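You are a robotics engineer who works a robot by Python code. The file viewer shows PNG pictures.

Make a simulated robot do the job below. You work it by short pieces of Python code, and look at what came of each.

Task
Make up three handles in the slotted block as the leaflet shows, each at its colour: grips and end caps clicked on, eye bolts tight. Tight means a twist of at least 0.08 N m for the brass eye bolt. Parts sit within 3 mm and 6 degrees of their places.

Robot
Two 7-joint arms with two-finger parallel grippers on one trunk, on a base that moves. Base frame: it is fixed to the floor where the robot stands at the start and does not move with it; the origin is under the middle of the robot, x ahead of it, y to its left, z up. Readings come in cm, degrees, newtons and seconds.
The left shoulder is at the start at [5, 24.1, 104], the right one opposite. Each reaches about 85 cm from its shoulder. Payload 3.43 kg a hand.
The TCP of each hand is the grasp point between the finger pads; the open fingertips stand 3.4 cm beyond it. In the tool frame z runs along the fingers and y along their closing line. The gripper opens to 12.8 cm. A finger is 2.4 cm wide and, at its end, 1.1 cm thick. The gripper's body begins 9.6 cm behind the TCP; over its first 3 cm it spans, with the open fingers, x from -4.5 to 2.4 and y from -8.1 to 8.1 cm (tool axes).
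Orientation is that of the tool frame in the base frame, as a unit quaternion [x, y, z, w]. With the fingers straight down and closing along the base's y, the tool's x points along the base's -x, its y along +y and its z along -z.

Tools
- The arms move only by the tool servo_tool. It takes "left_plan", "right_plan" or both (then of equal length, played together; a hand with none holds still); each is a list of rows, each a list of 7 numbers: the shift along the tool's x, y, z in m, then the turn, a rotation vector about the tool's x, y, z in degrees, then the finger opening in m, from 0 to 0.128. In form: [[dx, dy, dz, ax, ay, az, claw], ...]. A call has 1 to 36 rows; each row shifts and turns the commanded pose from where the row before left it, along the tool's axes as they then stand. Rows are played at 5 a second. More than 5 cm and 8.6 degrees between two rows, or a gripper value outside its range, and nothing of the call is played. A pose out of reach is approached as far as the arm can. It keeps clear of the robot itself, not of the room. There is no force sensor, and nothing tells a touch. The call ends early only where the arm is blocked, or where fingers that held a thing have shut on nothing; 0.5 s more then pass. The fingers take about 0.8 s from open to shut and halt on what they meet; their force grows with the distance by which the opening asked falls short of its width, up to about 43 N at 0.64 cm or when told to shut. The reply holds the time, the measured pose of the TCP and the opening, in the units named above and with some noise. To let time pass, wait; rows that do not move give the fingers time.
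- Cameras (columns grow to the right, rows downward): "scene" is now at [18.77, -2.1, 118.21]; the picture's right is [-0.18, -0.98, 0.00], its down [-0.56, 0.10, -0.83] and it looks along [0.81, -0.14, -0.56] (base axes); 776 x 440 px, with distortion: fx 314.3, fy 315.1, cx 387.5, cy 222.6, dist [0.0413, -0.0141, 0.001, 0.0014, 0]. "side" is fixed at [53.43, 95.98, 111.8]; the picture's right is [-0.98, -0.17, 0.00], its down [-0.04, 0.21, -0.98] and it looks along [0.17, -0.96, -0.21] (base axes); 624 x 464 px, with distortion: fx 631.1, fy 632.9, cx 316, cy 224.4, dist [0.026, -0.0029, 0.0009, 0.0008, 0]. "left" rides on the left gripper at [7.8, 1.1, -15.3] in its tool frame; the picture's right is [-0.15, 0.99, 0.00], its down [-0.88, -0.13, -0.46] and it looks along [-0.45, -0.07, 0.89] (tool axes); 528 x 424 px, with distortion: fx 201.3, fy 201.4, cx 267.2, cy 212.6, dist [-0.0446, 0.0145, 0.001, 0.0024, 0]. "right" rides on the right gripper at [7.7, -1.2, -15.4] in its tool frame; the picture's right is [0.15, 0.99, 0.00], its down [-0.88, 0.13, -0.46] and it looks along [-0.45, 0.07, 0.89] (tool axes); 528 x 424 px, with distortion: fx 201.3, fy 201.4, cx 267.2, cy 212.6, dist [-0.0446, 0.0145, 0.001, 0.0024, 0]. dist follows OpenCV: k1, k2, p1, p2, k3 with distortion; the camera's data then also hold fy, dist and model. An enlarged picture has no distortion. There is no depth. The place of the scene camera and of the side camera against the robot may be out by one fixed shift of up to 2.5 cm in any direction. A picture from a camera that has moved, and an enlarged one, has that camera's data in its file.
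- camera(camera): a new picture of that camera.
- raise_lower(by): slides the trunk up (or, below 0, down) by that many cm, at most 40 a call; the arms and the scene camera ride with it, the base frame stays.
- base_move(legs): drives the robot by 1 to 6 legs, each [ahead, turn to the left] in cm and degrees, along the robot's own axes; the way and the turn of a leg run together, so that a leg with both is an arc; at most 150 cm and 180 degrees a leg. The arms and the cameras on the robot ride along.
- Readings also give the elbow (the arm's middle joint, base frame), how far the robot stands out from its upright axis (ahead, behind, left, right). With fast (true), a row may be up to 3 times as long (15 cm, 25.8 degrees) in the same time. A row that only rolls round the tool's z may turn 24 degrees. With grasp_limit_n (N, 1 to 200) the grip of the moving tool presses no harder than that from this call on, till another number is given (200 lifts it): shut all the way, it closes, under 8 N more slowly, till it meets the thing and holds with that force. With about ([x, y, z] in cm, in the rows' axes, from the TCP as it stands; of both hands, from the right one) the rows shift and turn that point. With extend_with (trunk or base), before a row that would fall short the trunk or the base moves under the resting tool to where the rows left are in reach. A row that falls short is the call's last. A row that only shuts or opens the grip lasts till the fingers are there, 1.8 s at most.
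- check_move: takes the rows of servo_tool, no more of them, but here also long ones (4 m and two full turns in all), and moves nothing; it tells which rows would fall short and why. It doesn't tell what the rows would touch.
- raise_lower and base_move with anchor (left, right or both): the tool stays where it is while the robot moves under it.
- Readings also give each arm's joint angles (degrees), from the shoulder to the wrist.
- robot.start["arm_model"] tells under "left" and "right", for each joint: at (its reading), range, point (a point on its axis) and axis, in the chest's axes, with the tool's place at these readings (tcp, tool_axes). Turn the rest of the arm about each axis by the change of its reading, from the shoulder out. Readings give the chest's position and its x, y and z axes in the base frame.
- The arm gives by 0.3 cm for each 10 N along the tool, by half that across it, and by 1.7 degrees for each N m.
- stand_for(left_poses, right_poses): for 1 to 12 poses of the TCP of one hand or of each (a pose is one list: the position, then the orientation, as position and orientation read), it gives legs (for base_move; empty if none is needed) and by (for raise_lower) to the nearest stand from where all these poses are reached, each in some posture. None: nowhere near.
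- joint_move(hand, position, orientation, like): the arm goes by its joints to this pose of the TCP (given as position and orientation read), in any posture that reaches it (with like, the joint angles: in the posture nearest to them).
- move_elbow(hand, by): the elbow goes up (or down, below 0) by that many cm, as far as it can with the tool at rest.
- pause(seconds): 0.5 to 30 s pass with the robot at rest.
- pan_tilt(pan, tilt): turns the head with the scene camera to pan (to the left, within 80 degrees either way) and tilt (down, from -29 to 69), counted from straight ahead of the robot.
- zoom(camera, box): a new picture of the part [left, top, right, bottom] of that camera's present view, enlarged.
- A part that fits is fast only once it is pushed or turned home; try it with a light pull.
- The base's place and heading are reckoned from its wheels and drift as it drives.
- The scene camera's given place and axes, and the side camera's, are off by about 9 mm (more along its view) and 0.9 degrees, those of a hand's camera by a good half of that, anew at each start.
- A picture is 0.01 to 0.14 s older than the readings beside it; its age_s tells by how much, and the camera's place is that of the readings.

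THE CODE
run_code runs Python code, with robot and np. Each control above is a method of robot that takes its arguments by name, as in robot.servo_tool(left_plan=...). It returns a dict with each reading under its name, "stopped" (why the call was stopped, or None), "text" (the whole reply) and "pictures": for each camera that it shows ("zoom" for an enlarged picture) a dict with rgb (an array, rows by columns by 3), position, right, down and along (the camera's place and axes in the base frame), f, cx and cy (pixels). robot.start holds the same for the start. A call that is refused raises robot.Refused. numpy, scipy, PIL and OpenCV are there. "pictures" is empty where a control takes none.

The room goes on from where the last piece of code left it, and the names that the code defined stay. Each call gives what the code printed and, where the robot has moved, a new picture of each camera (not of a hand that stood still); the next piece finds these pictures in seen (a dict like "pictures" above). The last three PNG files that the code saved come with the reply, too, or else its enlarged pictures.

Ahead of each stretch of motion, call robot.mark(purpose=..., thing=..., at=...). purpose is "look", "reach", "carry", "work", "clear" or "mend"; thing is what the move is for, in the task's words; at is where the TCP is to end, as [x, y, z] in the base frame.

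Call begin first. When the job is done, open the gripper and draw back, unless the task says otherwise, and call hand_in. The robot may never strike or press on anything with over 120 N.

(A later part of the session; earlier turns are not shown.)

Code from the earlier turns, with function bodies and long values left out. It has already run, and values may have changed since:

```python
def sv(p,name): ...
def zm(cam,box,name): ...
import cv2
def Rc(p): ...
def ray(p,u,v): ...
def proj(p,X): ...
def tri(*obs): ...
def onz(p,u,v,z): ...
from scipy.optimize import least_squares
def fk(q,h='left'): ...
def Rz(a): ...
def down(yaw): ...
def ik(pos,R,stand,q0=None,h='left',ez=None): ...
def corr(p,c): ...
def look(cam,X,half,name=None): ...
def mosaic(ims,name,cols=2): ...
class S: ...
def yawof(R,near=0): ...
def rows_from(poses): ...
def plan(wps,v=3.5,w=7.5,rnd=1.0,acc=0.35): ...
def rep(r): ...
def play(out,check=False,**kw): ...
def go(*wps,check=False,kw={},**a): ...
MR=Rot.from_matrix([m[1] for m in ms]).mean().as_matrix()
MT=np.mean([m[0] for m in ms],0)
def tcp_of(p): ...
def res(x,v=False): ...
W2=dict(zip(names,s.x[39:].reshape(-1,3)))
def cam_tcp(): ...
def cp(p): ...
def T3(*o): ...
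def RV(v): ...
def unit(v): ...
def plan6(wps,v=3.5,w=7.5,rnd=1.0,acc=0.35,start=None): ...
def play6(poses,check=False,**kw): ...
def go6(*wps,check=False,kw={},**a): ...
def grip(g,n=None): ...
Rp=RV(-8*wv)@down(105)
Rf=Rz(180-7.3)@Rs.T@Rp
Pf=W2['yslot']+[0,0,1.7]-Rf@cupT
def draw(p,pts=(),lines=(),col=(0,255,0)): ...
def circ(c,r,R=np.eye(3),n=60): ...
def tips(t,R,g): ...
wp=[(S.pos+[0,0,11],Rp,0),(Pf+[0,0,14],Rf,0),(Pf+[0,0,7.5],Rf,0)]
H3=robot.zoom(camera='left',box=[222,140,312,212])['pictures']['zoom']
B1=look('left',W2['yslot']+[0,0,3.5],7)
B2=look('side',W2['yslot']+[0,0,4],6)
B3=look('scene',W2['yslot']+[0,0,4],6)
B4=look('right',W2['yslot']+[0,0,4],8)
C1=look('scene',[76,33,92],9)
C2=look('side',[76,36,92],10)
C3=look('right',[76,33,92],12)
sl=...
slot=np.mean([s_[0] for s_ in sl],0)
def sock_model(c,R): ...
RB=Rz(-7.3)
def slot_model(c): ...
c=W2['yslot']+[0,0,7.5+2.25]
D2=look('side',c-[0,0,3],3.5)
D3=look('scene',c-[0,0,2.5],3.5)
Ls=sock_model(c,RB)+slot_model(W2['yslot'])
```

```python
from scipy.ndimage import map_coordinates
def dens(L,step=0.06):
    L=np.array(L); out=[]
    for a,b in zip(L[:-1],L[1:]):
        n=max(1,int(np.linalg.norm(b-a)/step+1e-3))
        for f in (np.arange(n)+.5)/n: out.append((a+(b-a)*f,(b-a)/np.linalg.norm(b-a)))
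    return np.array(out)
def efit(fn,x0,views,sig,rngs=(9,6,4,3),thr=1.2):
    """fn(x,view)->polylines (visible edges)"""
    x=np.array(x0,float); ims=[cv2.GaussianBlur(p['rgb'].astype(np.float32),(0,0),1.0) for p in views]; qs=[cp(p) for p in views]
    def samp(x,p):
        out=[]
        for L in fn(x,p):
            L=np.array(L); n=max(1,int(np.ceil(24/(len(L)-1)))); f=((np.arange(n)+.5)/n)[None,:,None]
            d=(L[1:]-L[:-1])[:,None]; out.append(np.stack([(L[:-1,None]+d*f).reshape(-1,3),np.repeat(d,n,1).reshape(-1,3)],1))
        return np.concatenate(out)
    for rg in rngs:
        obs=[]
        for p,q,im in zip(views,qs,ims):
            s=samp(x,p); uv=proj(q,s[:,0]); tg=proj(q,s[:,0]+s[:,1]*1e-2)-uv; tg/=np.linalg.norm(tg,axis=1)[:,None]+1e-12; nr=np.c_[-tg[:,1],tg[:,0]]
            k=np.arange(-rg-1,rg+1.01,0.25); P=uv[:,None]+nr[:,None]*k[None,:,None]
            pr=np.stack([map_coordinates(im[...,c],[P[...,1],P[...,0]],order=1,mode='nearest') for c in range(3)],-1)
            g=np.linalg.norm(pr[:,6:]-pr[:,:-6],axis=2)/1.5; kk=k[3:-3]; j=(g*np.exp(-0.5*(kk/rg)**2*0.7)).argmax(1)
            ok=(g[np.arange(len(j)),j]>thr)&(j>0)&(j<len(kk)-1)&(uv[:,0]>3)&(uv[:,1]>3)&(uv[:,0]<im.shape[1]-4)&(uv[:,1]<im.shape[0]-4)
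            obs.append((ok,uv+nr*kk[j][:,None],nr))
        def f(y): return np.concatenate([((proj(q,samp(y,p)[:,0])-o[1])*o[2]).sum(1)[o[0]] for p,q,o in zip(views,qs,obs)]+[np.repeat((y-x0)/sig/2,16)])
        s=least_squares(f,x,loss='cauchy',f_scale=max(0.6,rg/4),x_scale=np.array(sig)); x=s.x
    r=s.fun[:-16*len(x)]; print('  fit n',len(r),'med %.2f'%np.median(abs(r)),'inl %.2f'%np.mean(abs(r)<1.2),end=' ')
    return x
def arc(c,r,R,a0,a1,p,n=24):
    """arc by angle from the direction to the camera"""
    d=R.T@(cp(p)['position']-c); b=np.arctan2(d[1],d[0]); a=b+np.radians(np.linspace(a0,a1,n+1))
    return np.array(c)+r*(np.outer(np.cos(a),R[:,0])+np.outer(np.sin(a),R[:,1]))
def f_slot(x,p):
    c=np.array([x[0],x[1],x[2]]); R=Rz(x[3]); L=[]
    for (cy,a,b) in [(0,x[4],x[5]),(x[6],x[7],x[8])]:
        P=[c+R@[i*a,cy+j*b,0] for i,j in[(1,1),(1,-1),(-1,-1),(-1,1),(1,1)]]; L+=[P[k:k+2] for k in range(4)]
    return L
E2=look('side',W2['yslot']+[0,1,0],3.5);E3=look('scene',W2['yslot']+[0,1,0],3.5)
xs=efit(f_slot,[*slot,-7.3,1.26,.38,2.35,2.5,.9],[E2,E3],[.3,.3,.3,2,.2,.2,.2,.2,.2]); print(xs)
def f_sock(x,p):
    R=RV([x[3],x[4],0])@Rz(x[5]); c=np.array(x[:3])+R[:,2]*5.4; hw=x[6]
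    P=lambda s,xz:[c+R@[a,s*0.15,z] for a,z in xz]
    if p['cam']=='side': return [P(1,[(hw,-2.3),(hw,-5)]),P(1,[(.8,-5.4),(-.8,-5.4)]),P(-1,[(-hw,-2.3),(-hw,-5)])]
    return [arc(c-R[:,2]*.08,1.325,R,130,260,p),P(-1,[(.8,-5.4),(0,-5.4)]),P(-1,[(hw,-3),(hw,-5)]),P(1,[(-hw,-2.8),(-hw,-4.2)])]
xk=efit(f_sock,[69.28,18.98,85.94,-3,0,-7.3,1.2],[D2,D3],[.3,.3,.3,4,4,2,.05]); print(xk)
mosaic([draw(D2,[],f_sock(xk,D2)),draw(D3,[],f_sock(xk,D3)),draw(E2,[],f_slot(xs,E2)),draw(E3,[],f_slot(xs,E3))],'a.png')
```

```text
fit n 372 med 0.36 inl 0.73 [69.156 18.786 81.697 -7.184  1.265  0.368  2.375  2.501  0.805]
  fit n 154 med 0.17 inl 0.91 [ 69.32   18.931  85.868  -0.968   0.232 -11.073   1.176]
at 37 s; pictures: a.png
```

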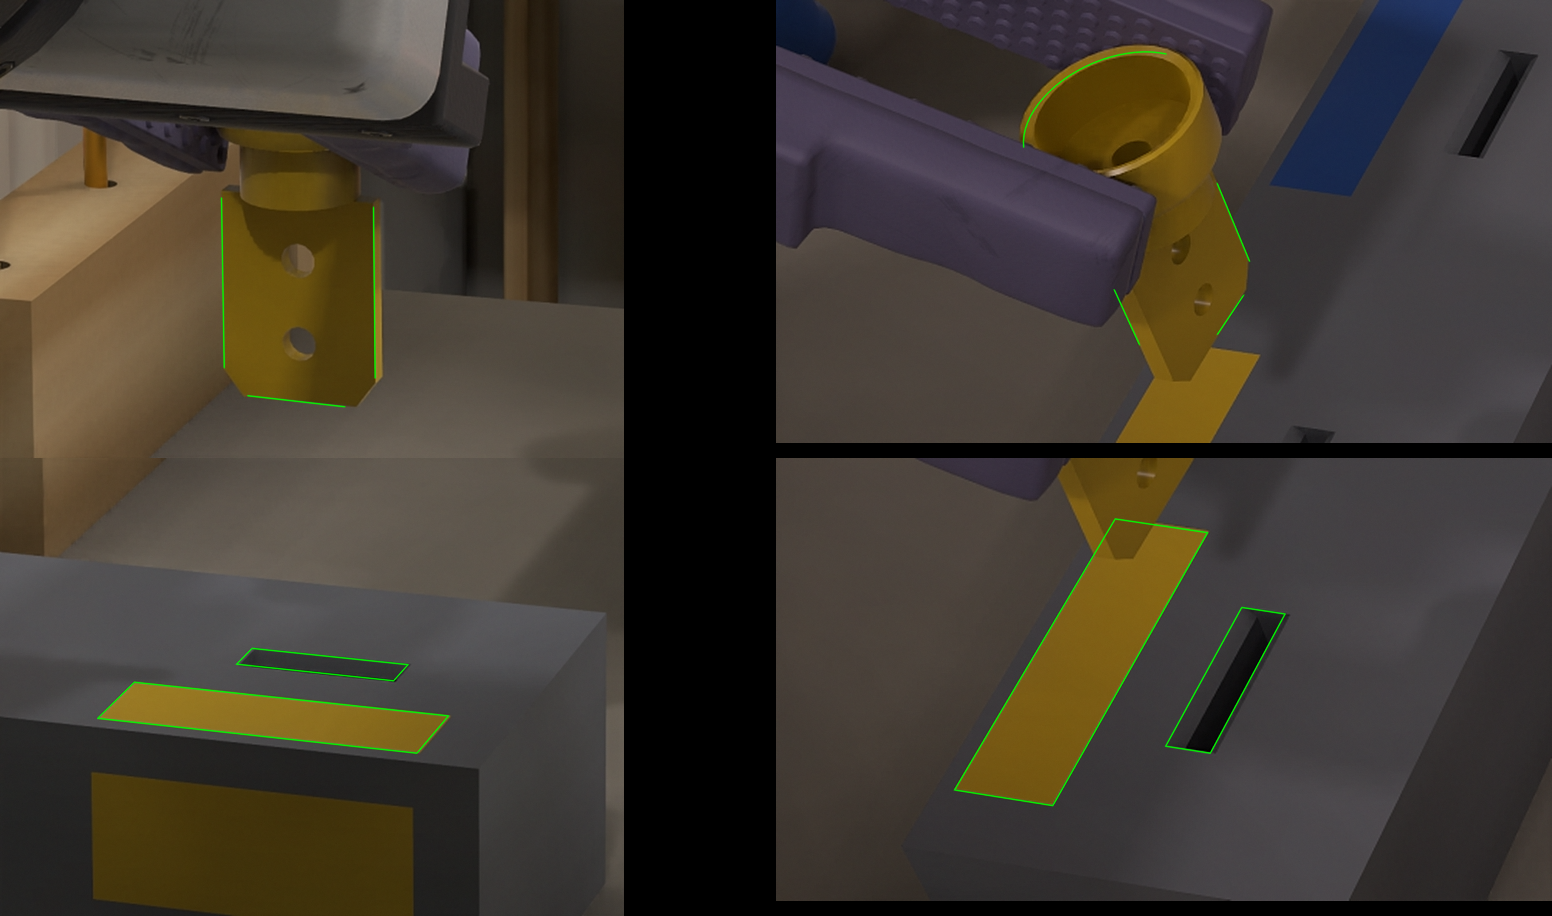

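```python
def f_sock(x,p):
    R=RV([x[3],x[4],0])@Rz(x[5]); c=np.array(x[:3])+R[:,2]*5.4; hw=x[6]
    P=lambda s,xz:[c+R@[a,s*0.15,z] for a,z in xz]
    if p['cam']=='side': return [P(1,[(hw,-2.3),(hw,-5)]),P(1,[(.8,-5.4),(-.8,-5.4)]),P(1,[(-hw,-2.3),(-hw,-5)])]
    return [arc(c-R[:,2]*.08,1.325,R,130,260,p),P(-1,[(.8,-5.4),(0,-5.4)]),P(-1,[(hw,-3),(hw,-5)]),P(1,[(-hw,-2.8),(-hw,-4.2)])]
xk=efit(f_sock,[69.31,18.98,85.9,-1.5,0,-7.3,1.2],[D2,D3],[.3,.3,.3,4,4,0.7,.05],rngs=(5,4,3)); print(xk)
YS=np.array([69.145,18.745,81.69])
tip=xk[:3]; dR=RV([-xk[3],-xk[4],0]); tipT=S.R.T@(tip-S.pos); Rn=dR@S.R
go6((YS+[0,0,0.3]-Rn@tipT,Rn,0),v=1.5)
D2=look('side',YS+[0,0,2],3.5);D3=look('scene',YS+[0,0,2.5],3.5);D1=look('left',YS+[0,0,1.5],3.5);D4=look('right',YS+[0,0,1.5],5)
xk=efit(f_sock,[*(YS+[0,0,.3]),0,0,-7.3,1.2],[D2,D3],[.3,.3,.3,4,4,0.7,.05],rngs=(7,4,3)); print(xk)
mosaic([D1,D4,draw(D2,[],f_sock(xk,D2)),draw(D3,[],f_sock(xk,D3))],'a.png')
```

```text
fit n 163 med 0.20 inl 0.96 [69.278 18.918 85.866 -0.427  0.248 -8.624  1.216]
t 38.5 pos [69.27 20.62 87.87] err [ 0.04 -0.04  0.05] yaw 262.87/262.70 tilt [ -6.43 -51.99] gap 2.58 j [81, 86, -124, 76, -6, 73, 51] el [49.0, 43.0, 117.0] ch 118.87 
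  fit n 163 med 0.21 inl 0.88 [69.158 18.679 81.976  0.364  0.365 -8.267  1.216]
at 39 s; pictures: scene, left, side, a.png
```

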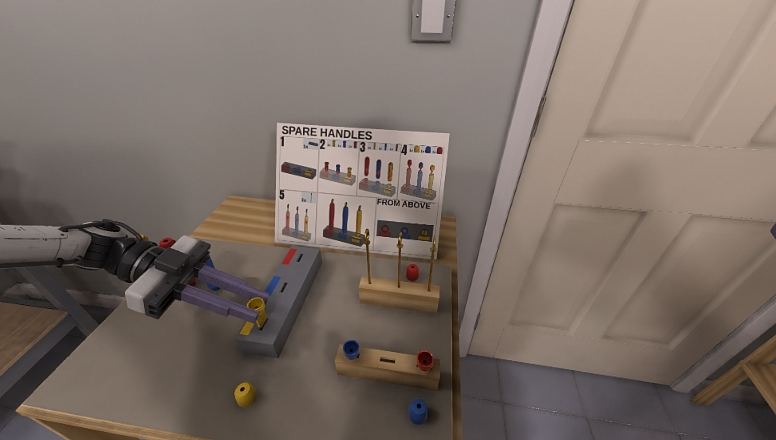

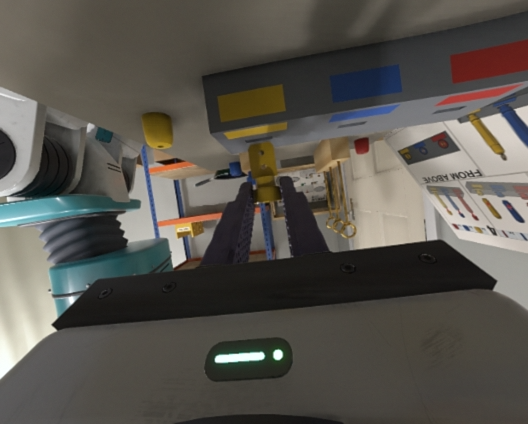

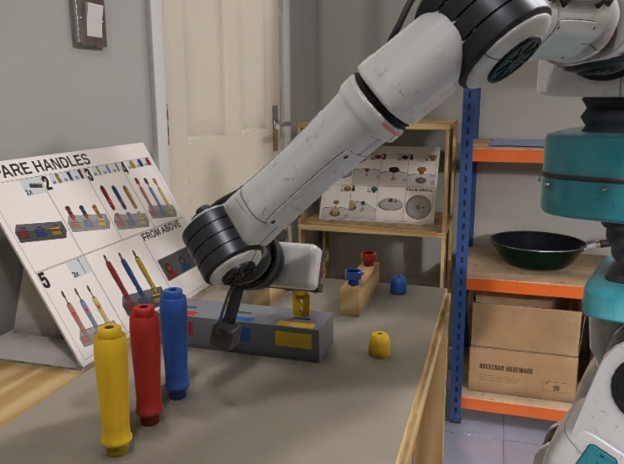

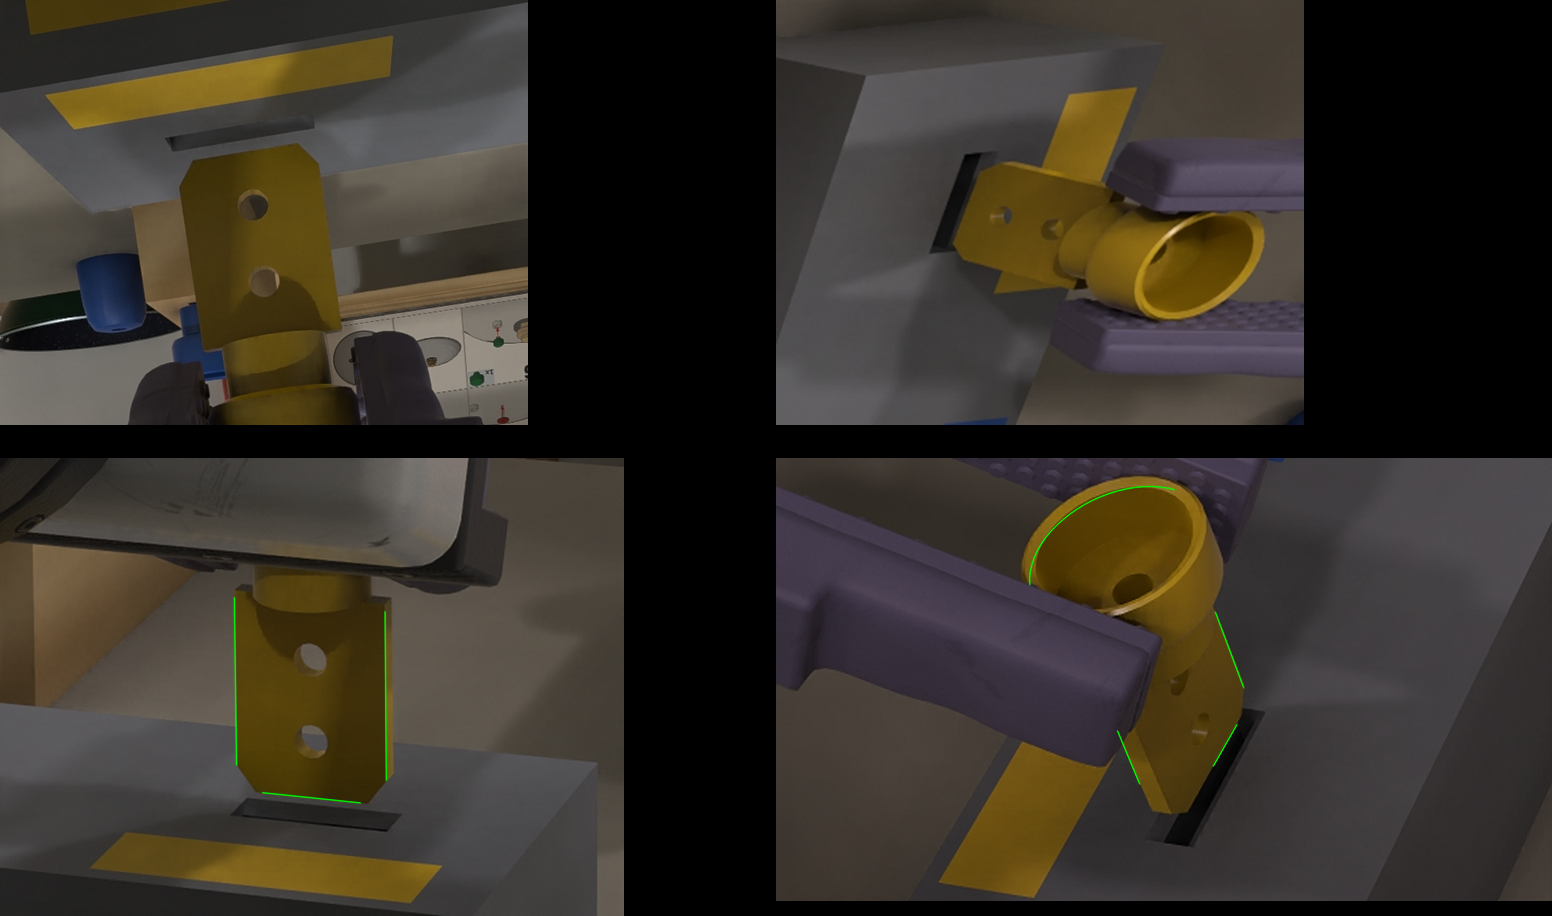

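```python
tipT=S.R.T@(xk[:3]-S.pos); Rn=RV([1.0,-0.3,0.4])@S.R
go6((YS+[0,-0.02,-0.9]-Rn@tipT,Rn,0),v=0.5)
def views(X,h=3.5,cams=('left','right','side','scene')): return [look(c,X,h*(1.4 if c=='right' else 1)) for c in cams]
mosaic(views(YS+[0,0,1.5]),'a.png')
```

```text
t 39.8 pos [69.35 20.46 86.71] err [ 0.17 -0.14  0.05] yaw 262.88/263.09 tilt [ -6.19 -51.57] gap 2.58 j [80, 85, -124, 76, -5, 72, 49] el [50.0, 43.0, 117.0] ch 118.87
at 40 s; pictures: scene, left, side, a.png
```

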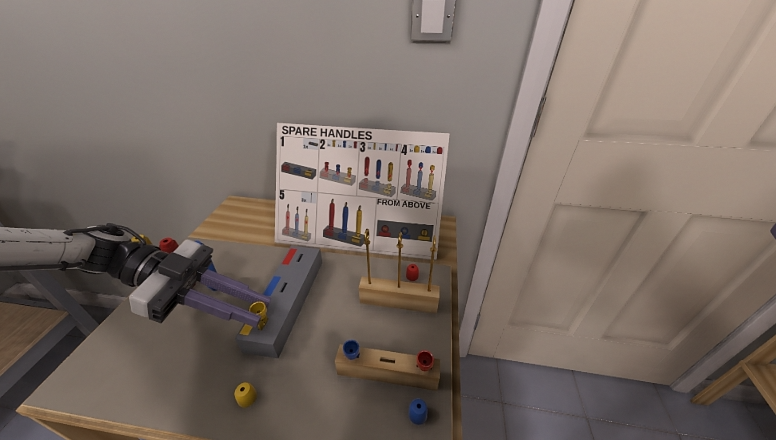

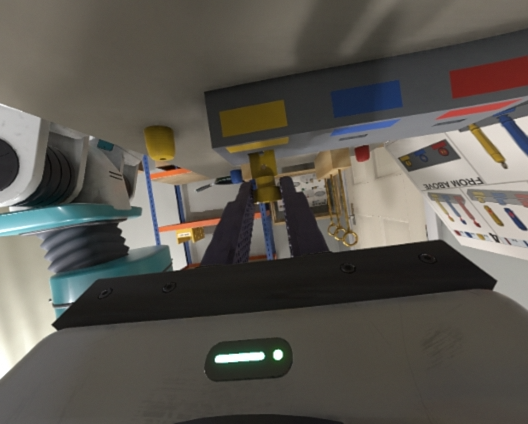

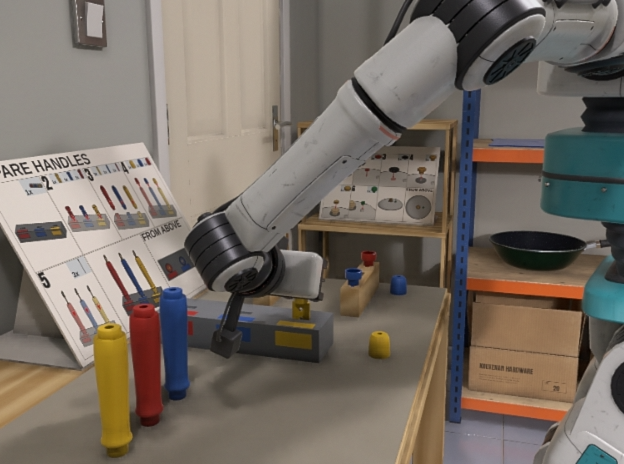

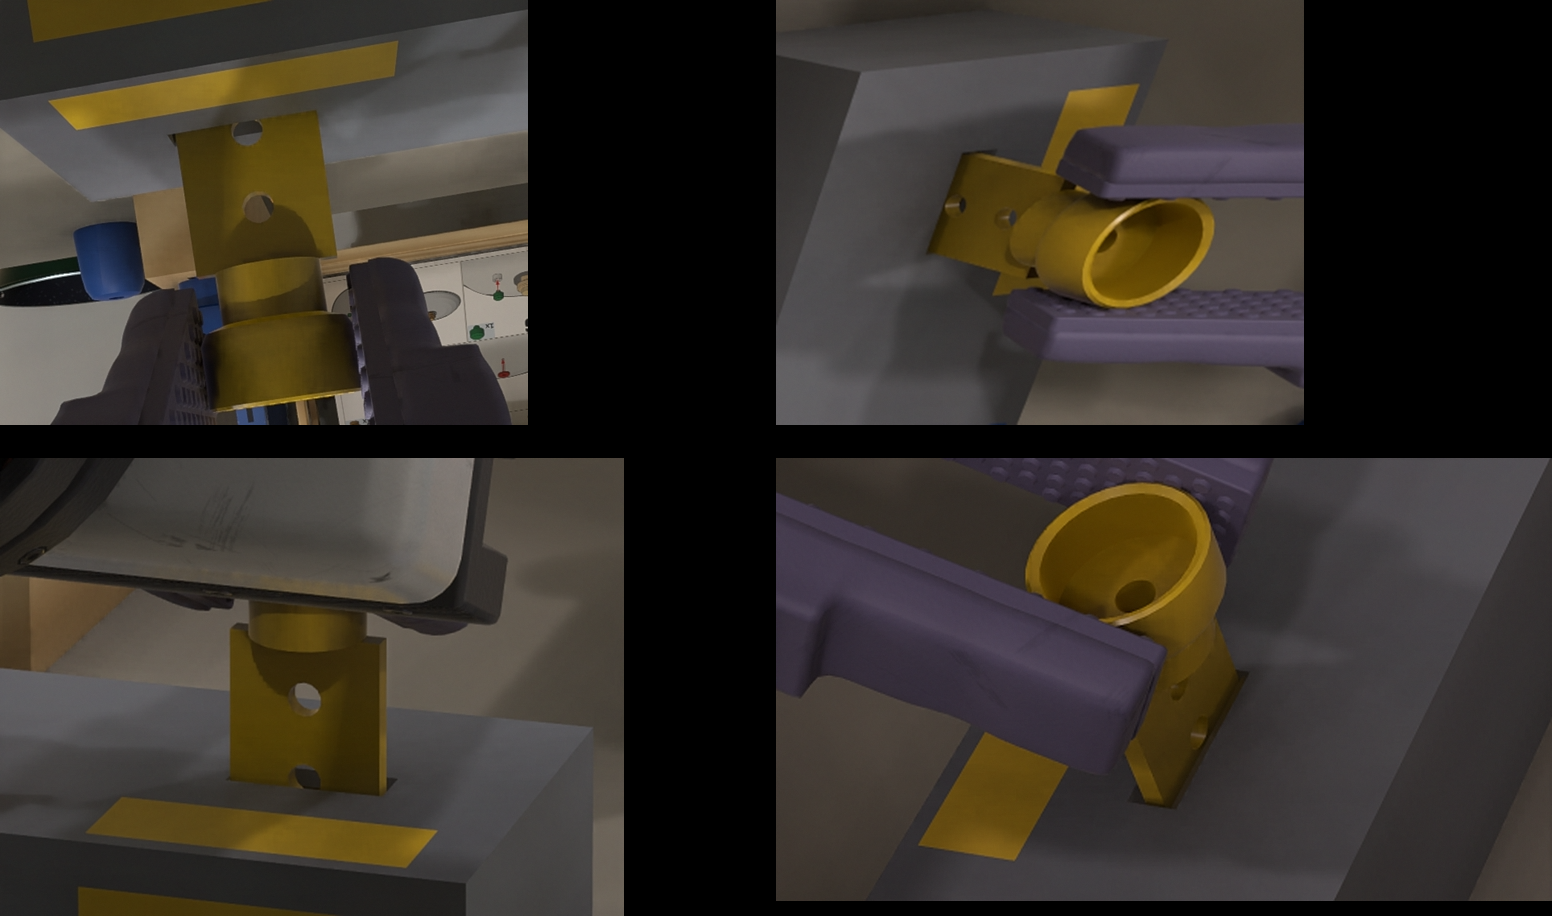

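```python
go6((S.pos+[-0.04,0,-2.15],S.R,0),v=0.7)
robot.mark(purpose='clear',thing='yellow socket of the handle',at=list(S.pos+[0,0,13]))
grip(4.5)
V0=views(YS+[0,0,1.5],cams=('left','scene'))
mosaic(V0,'b.png')
bs=W2['bsock']+[0,0,1.7]
robot.mark(purpose='reach',thing='blue socket of the handle',at=list(bs))
wp=[(S.pos+[0,0,3],S.R,4.5,1.5),(S.pos+[0,0,13.5],S.R,4.5),([64.5,4,94],down(105),4.5),(bs+[0,0,5],down(83.35),4.5),(bs+[0,0,2.3],down(83.35),4.5)]
go6(*wp,v=3.5,w=8.2,rnd=1.0,check=True)
go6(*wp,v=3.5,w=8.2,rnd=1.0)
t,R=cam_tcp()
V=views(W2['bsock']+[0,0,.5],cams=('left','scene','side'))+[look('scene',YS+[0,0,1.5],3.5)]
Ls=[circ(W2['bsock'],1.125)]+tips(S.pos,S.R,S.mgap)+[circ(YS+[0,0,2.25],1.125)]
mosaic([draw(p,[],Ls) for p in V],'a.png')
```

```text
t 41.3 pos [69.08 20.5  84.59] err [-0.06 -0.1   0.08] yaw 262.88/263.09 tilt [ -6.19 -51.57] gap 2.58 j [76, 82, -125, 73, -1, 72, 45] el [51.0, 42.0, 116.0] ch 118.87 
t 42.0 pos [69.08 20.51 84.59] err [-0.06 -0.09  0.08] yaw 262.88/263.09 tilt [ -6.19 -51.57] gap 4.5 j [76, 82, -125, 73, -1, 72, 45] el [51.0, 42.0, 116.0] ch 118.87 
30 every row is in reach
t 48.3 pos [64.02  1.86 88.13] err [ 0.15 -0.02  0.15] yaw 83.19/83.35 tilt [-0.08  0.09] gap 4.5 j [91, 54, -105, 120, -97, 77, -7] el [61.0, 31.0, 118.0] ch 118.97 
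camTCP [64.08  1.8  88.01] cmd-cam [-0.21  0.08 -0.04] yaw 83.17 tilt [0.12 0.19]
at 48 s; pictures: scene, left, side, b.png, a.png
```

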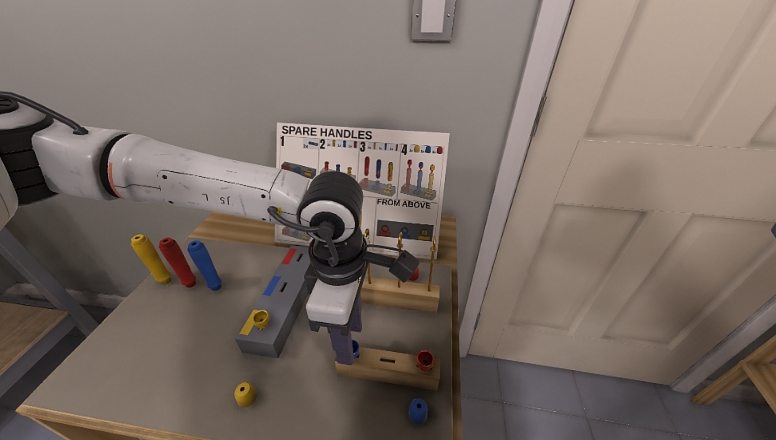

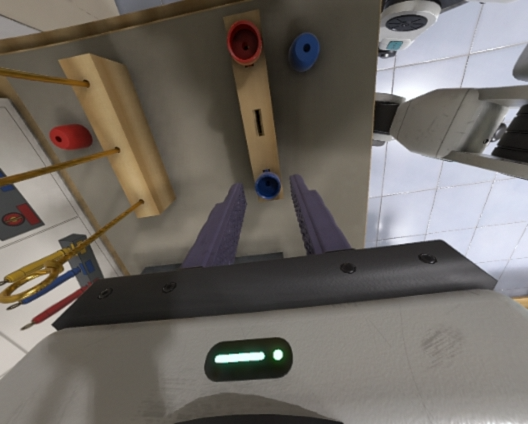

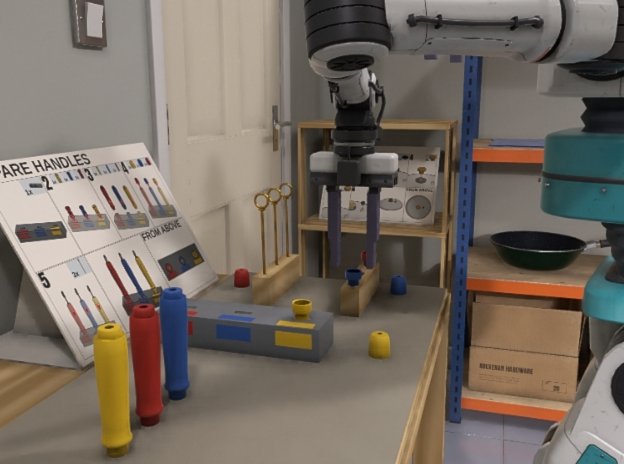

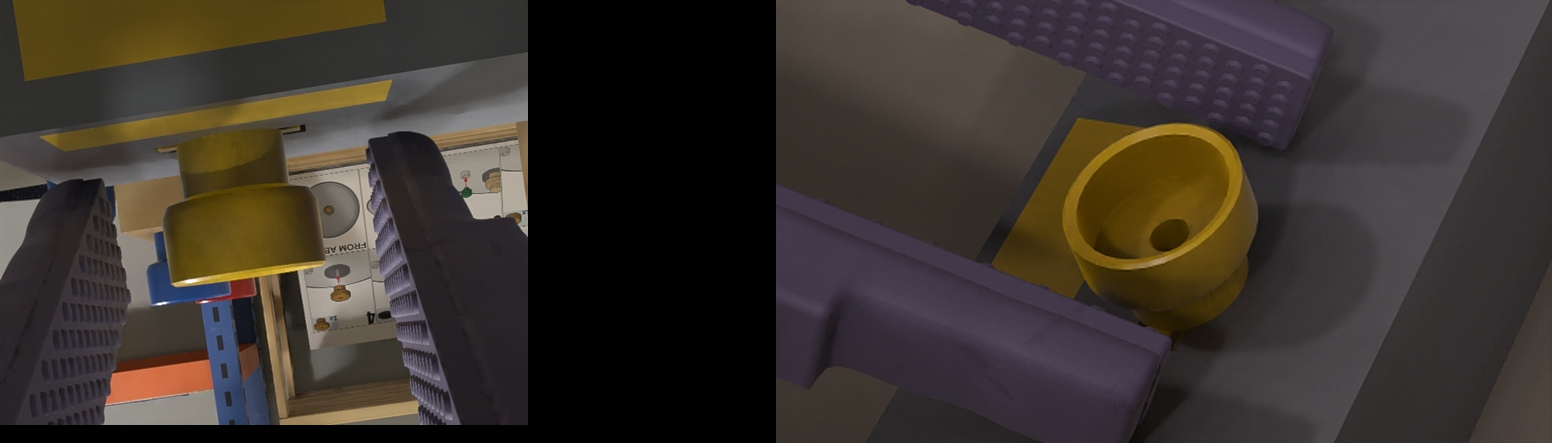

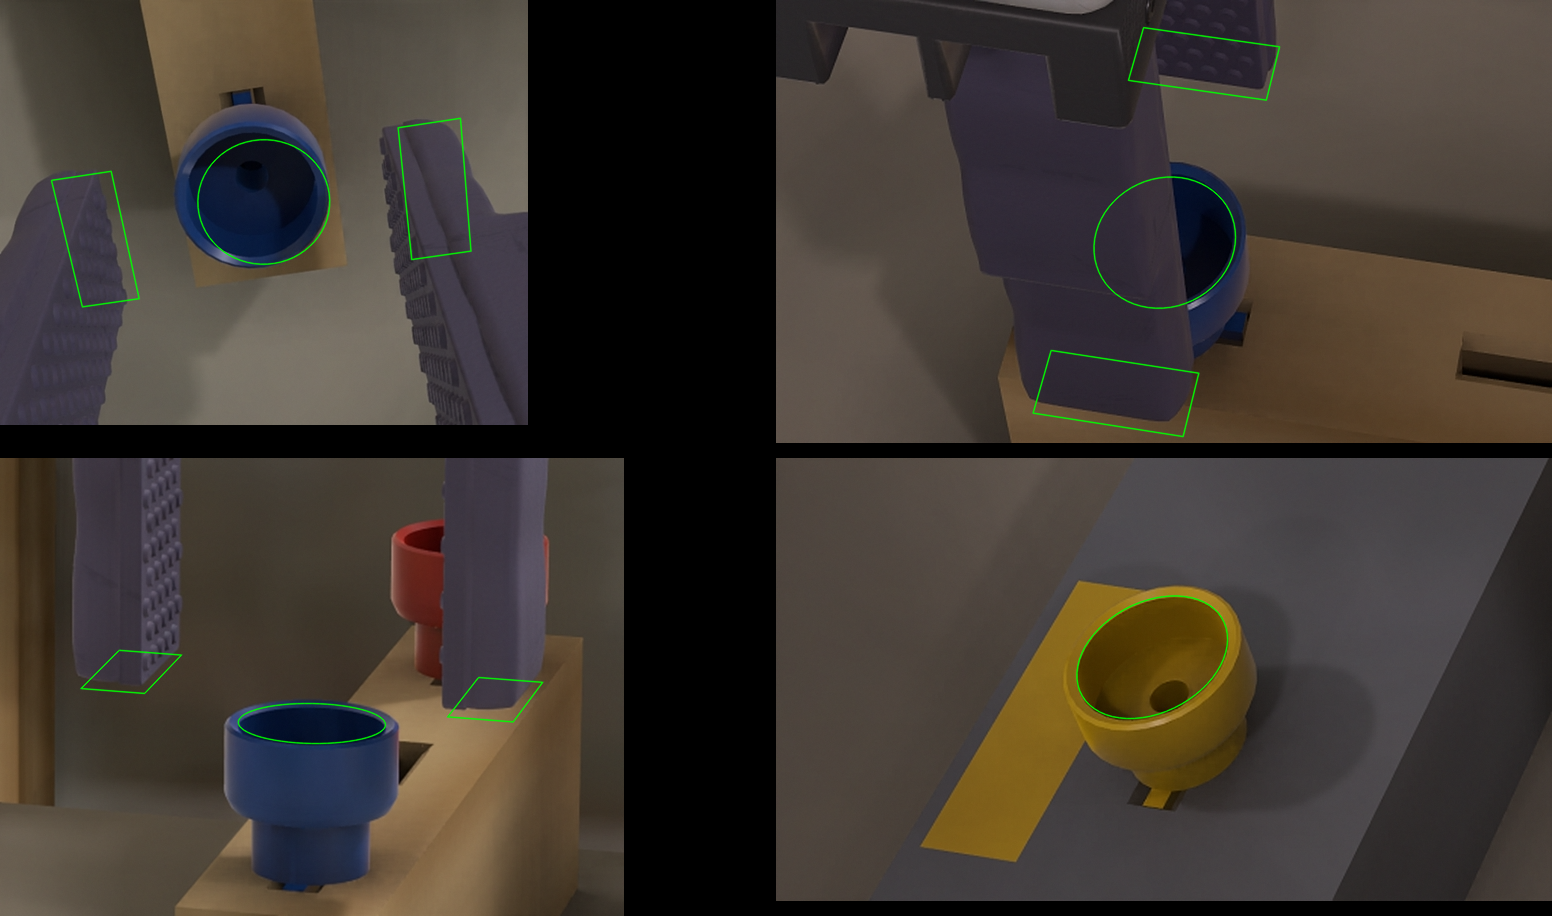

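```python
_look=look
def tocmd(z):
    z['raw']=(z['position'],z['right'],z['down'],z['along']); z['position']=S.pos+S.R@MT; z['right'],z['down'],z['along']=(S.R@MR).T; z['cam']='left'; z['tcp']=(S.pos.copy(),S.R.copy()); return z
def look(cam,X,half,name=None):
    z=_look(cam,X,half,name); return tocmd(z) if cam=='left' else z
def hz(box): return tocmd(robot.zoom(camera='left',box=box)['pictures']['zoom'])
go6((S.pos+[-0.02,0,-2.35],S.R,4.5),v=1.5)
grip(0,35)
H0=hz([222,140,312,212])
BS=np.array([77.65,17.65,81.68]); RS=np.array([86.14,16.56,81.68])
p0=S.pos.copy(); off=p0-W2['bsock']; tgt=BS+[0,0,2.27+off[2]]
robot.mark(purpose='carry',thing='blue socket of the handle',at=list(tgt))
go6((p0+[0,0,3.5],S.R,0,1.2),(p0+[0,0,6],S.R,0),(tgt+[0,0,6],down(-7.25),0),(tgt+[0,0,3.7],down(-7.25),0),v=3,rnd=0.8)
D2=look('side',BS+[0,0,2],3.5);D3=look('scene',BS+[0,0,2.5],3.5);D1=hz([222,140,312,212])
Ls=sock_model(BS+[0,0,3.7+2.25],RB)+slot_model(BS)
mosaic([draw(D1,[],Ls),H0,draw(D2,[],Ls),draw(D3,[],Ls)],'a.png')
```

```text
t 49.5 pos [63.89  1.79 85.72] err [ 0.04 -0.09  0.09] yaw 83.43/83.35 tilt [-0.08  0.09] gap 4.5 j [88, 53, -106, 119, -100, 75, -7] el [62.0, 30.0, 118.0] ch 118.97 
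t 50.4 pos [63.89  1.8  85.71] err [ 0.04 -0.08  0.08] yaw 83.43/83.35 tilt [-0.24  0.09] gap 2.56 j [88, 53, -106, 119, -100, 75, -7] el [62.0, 30.0, 118.0] ch 118.97 
t 54.9 pos [77.67 17.48 89.45] err [ 0.02 -0.17  0.15] yaw -7.34/-7.25 tilt [0.01 0.11] gap 2.55 j [93, 70, -104, 95, -90, 79, -139] el [56.0, 38.0, 119.0] ch 118.74
at 55 s; pictures: scene, left, side, a.png
```

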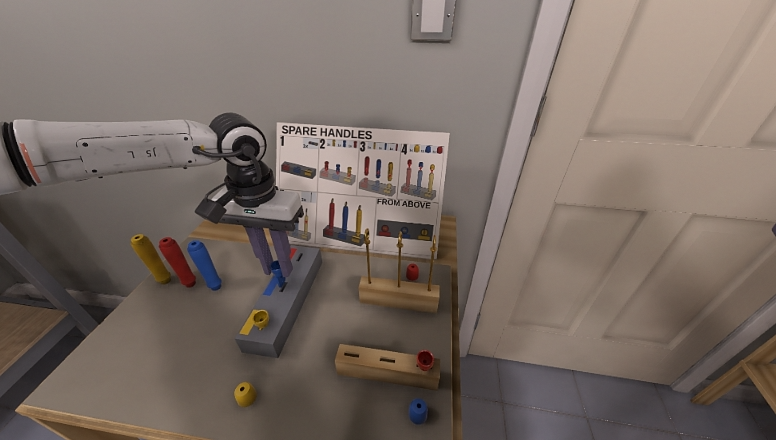

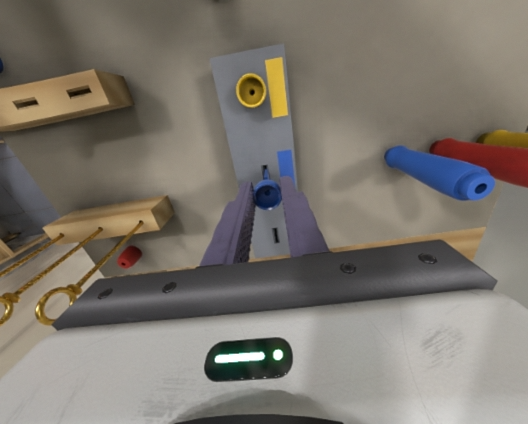

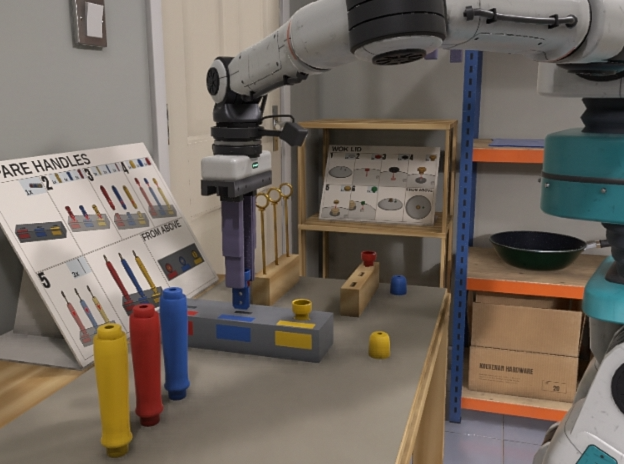

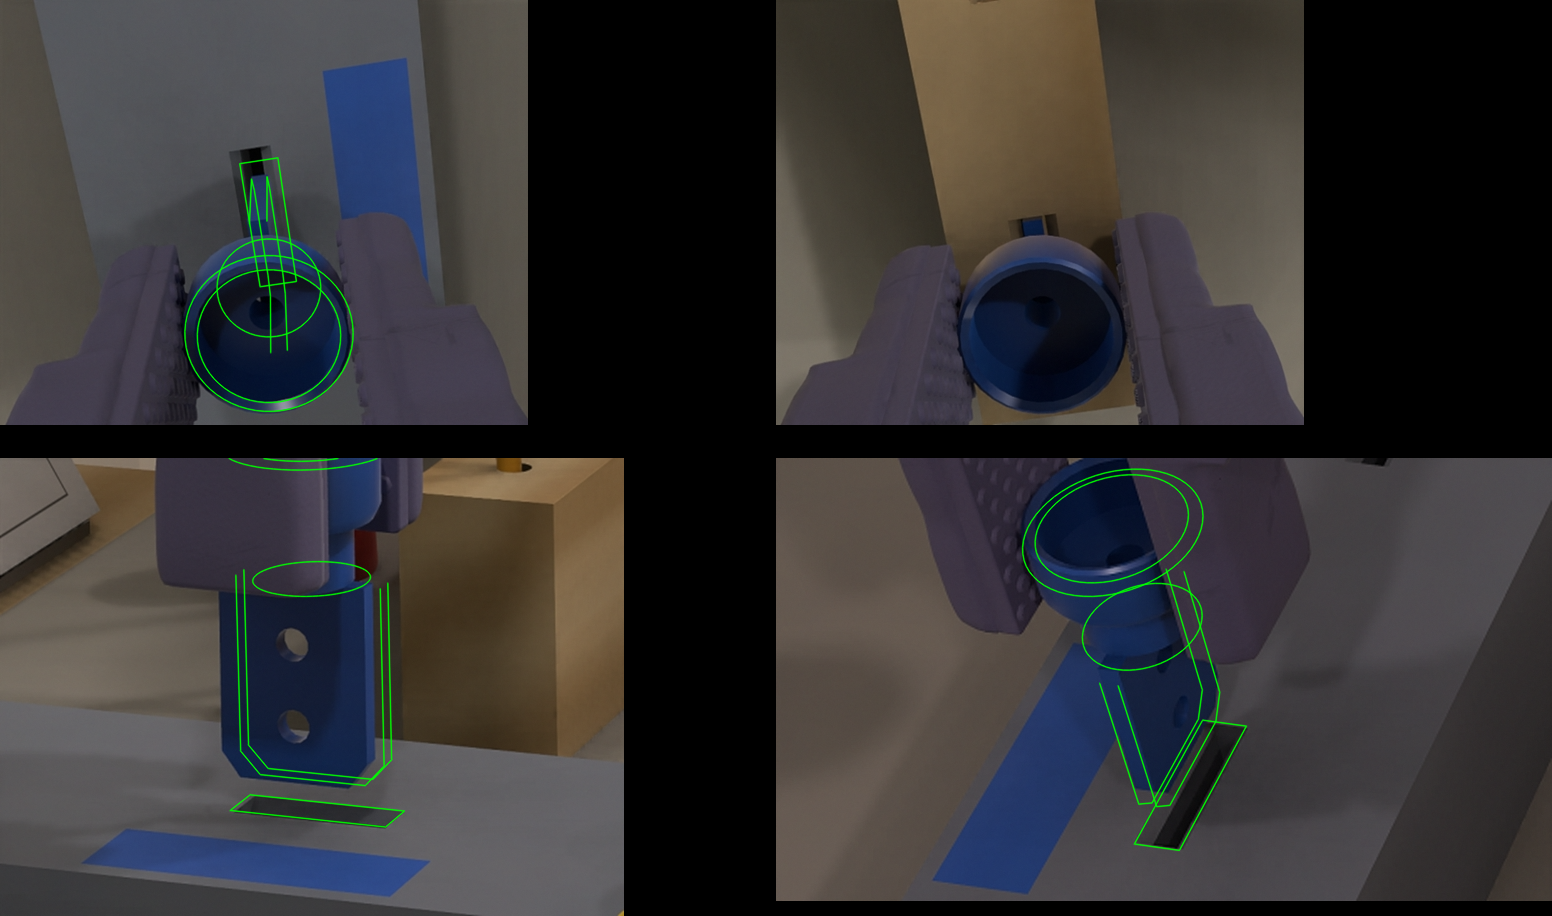

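```python
m=(onz(cp(D1),229,152,81.68)+onz(cp(D1),270,146,81.68))/2+RB@[1.27,0,0]; print('hand cam slot - map',m-BS)
def f_tang(x,p):
    R=Rz(-7.25); c=np.array(x[:3])+R[:,2]*5.4; hw=1.21
    P=lambda s,xz:[c+R@[a,s*0.15,z] for a,z in xz]
    if p['cam']=='side': return [P(1,[(hw,-2.6),(hw,-5)]),P(1,[(.8,-5.4),(-.8,-5.4)]),P(-1,[(-hw,-2.6),(-hw,-5)])]
    return [P(-1,[(.8,-5.4),(-.8,-5.4)]),P(-1,[(hw,-4.5),(hw,-5)]),P(1,[(-hw,-2.8),(-hw,-5)]),P(1,[(-.88,-5.4)])+P(-1,[(-.88,-5.4)])]
xk=efit(f_tang,BS+[.27,.12,.55],[D2,D3],[.3,.3,.3],rngs=(5,4,3),thr=0.7); print(xk-BS)
mosaic([draw(D2,[],f_tang(xk,D2)),draw(D3,[],f_tang(xk,D3))],'a.png')
```

```text
hand cam slot - map [-0.292 -0.1    0.   ]
  fit n 165 med 0.44 inl 0.90 [0.25  0.107 0.532]
at 55 s; pictures: a.png
```

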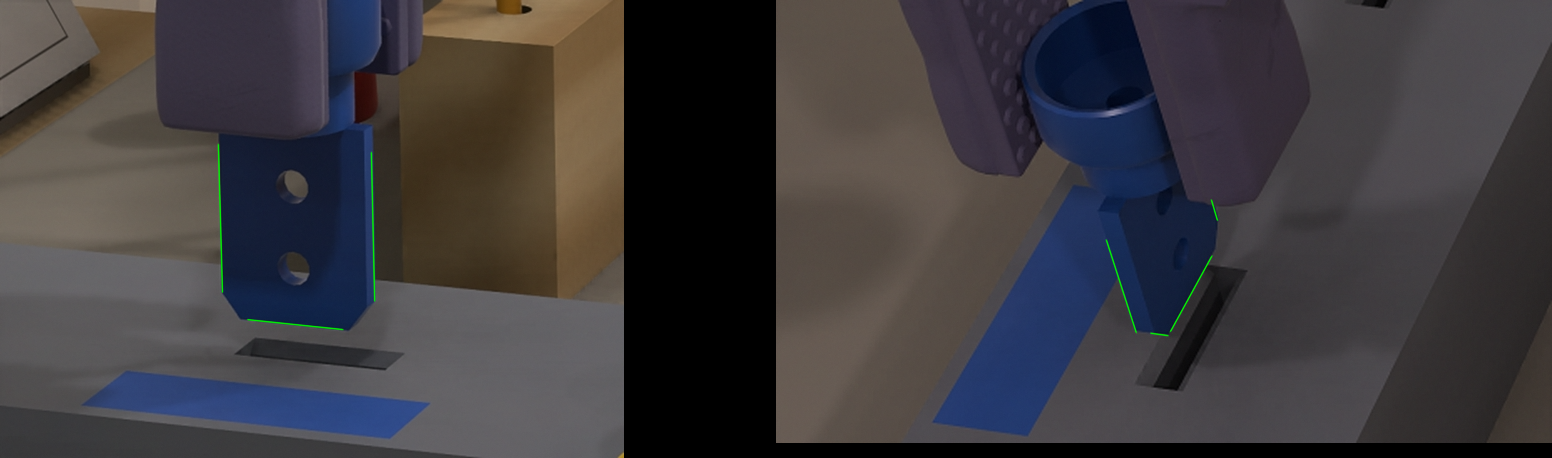

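```python
p=S.pos+[-0.27,-0.11,0]
go6((p+[0,0,-0.2],S.R,0,0.3),(p+[0,0,-1.2],S.R,0,0.45),(p+[0,0,-3.65],S.R,0),v=0.9,rnd=0.06)
D2=look('side',BS+[0,0,1.5],3.5);D3=look('scene',BS+[0,0,1.5],3.5);D1=hz([222,140,312,212]); D4=look('left',RS,3)
print('red slot by hand cam',proj(cp(D4),RS))
mosaic([D1,draw(D4,[],slot_model(RS)),D2,D3],'a.png')
```

```text
t 56.9 pos [77.36 17.32 85.89] err [-0.02 -0.22  0.24] yaw -7.34/-7.25 tilt [-0.11  0.12] gap 2.55 j [89, 68, -106, 94, -92, 73, -139] el [57.0, 37.0, 118.0] ch 119.03 
red slot by hand cam [257.561 207.951]
at 57 s; pictures: scene, left, side, a.png
```

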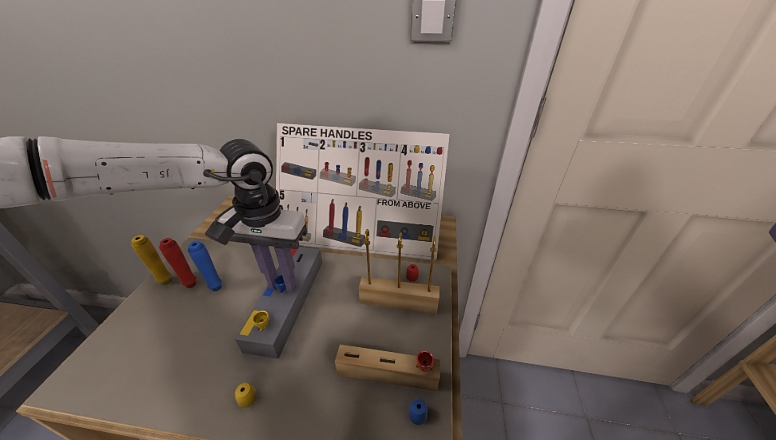

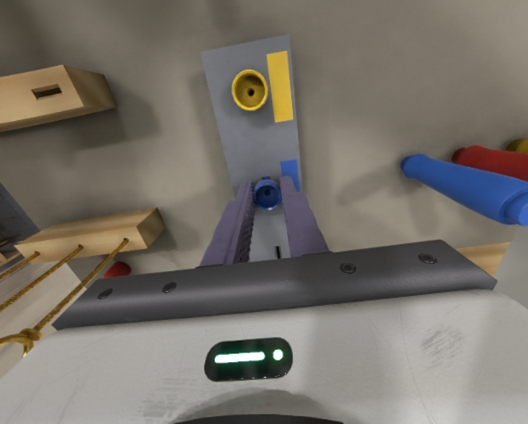

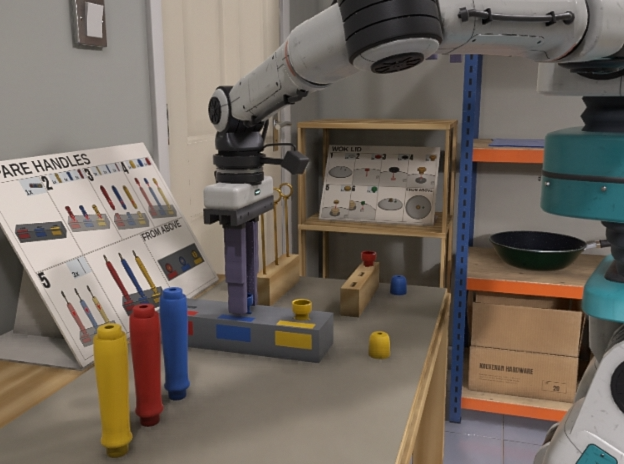

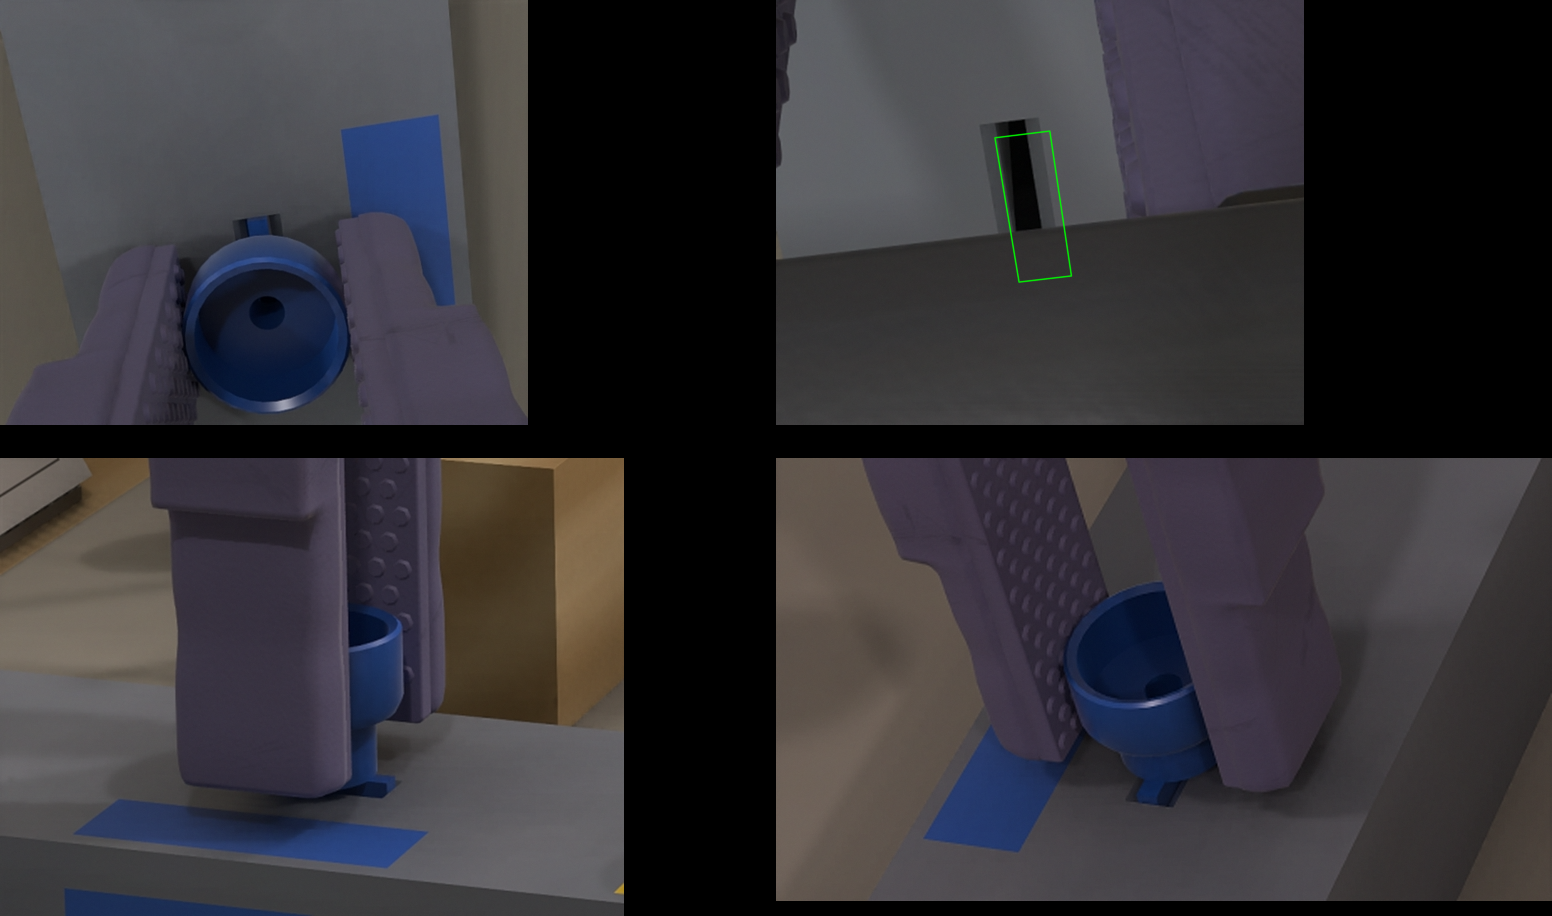

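```python
robot.mark(purpose='clear',thing='blue socket of the handle',at=list(S.pos+[0,0,4]))
pb=S.pos.copy()
grip(4.5)
rs=W2['rsock']+off
robot.mark(purpose='reach',thing='red socket of the handle',at=list(rs))
go6((S.pos+[0,0,5],S.R,4.5),(rs+[0,0,5.5],down(83.35),4.5),(rs,down(83.35),4.5,1.5),v=3.5,w=8.2,rnd=0.8)
H=hz([222,140,312,212])
grip(0,35)
H0=hz([222,140,312,212])
p0=S.pos.copy(); tgt=pb+(RS-BS)+[-0.02,-0.03,-0.05]
robot.mark(purpose='carry',thing='red socket of the handle',at=list(tgt))
go6((p0+[0,0,3.5],S.R,0,1.2),(p0+[0,0,7],S.R,0),([71,7,93],down(35),0),(tgt+[0,0,7],down(-7.25),0),(tgt+[0,0,3.7],down(-7.25),0),v=3.2,w=8,rnd=0.9)
D2=look('side',RS+[0,0,2],3.5);D3=look('scene',RS+[0,0,2.5],3.5);D1=hz([222,140,312,212])
Ls=sock_model(RS+[0,0,3.7+2.25],RB)+slot_model(RS)
mosaic([D1,H0,draw(D2,[],Ls),draw(D3,[],Ls)],'a.png')
```

```text
t 57.6 pos [77.36 17.33 85.88] err [-0.02 -0.21  0.23] yaw -7.34/-7.25 tilt [-0.11  0.12] gap 4.49 j [89, 68, -106, 94, -92, 73, -139] el [57.0, 37.0, 118.0] ch 119.03 
t 61.7 pos [ 62.39 -10.11  85.69] err [-0.07 -0.04  0.07] yaw 83.35/83.35 tilt [0.01 0.16] gap 4.49 j [86, 30, -104, 105, -98, 76, 2] el [65.0, 19.0, 117.0] ch 119.29 
t 62.6 pos [ 62.37 -10.11  85.69] err [-0.09 -0.04  0.07] yaw 83.35/83.35 tilt [-0.08  0.09] gap 2.56 j [86, 30, -104, 105, -98, 76, 2] el [65.0, 19.0, 117.0] ch 119.29 
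t 66.8 pos [85.94 16.22 89.6 ] err [ 0.09 -0.2   0.3 ] yaw -7.34/-7.25 tilt [-0.1   0.24] gap 2.55 j [89, 56, -101, 70, -87, 79, -151] el [61.0, 32.0, 119.0] ch 119.23
at 67 s; pictures: scene, left, side, a.png
```

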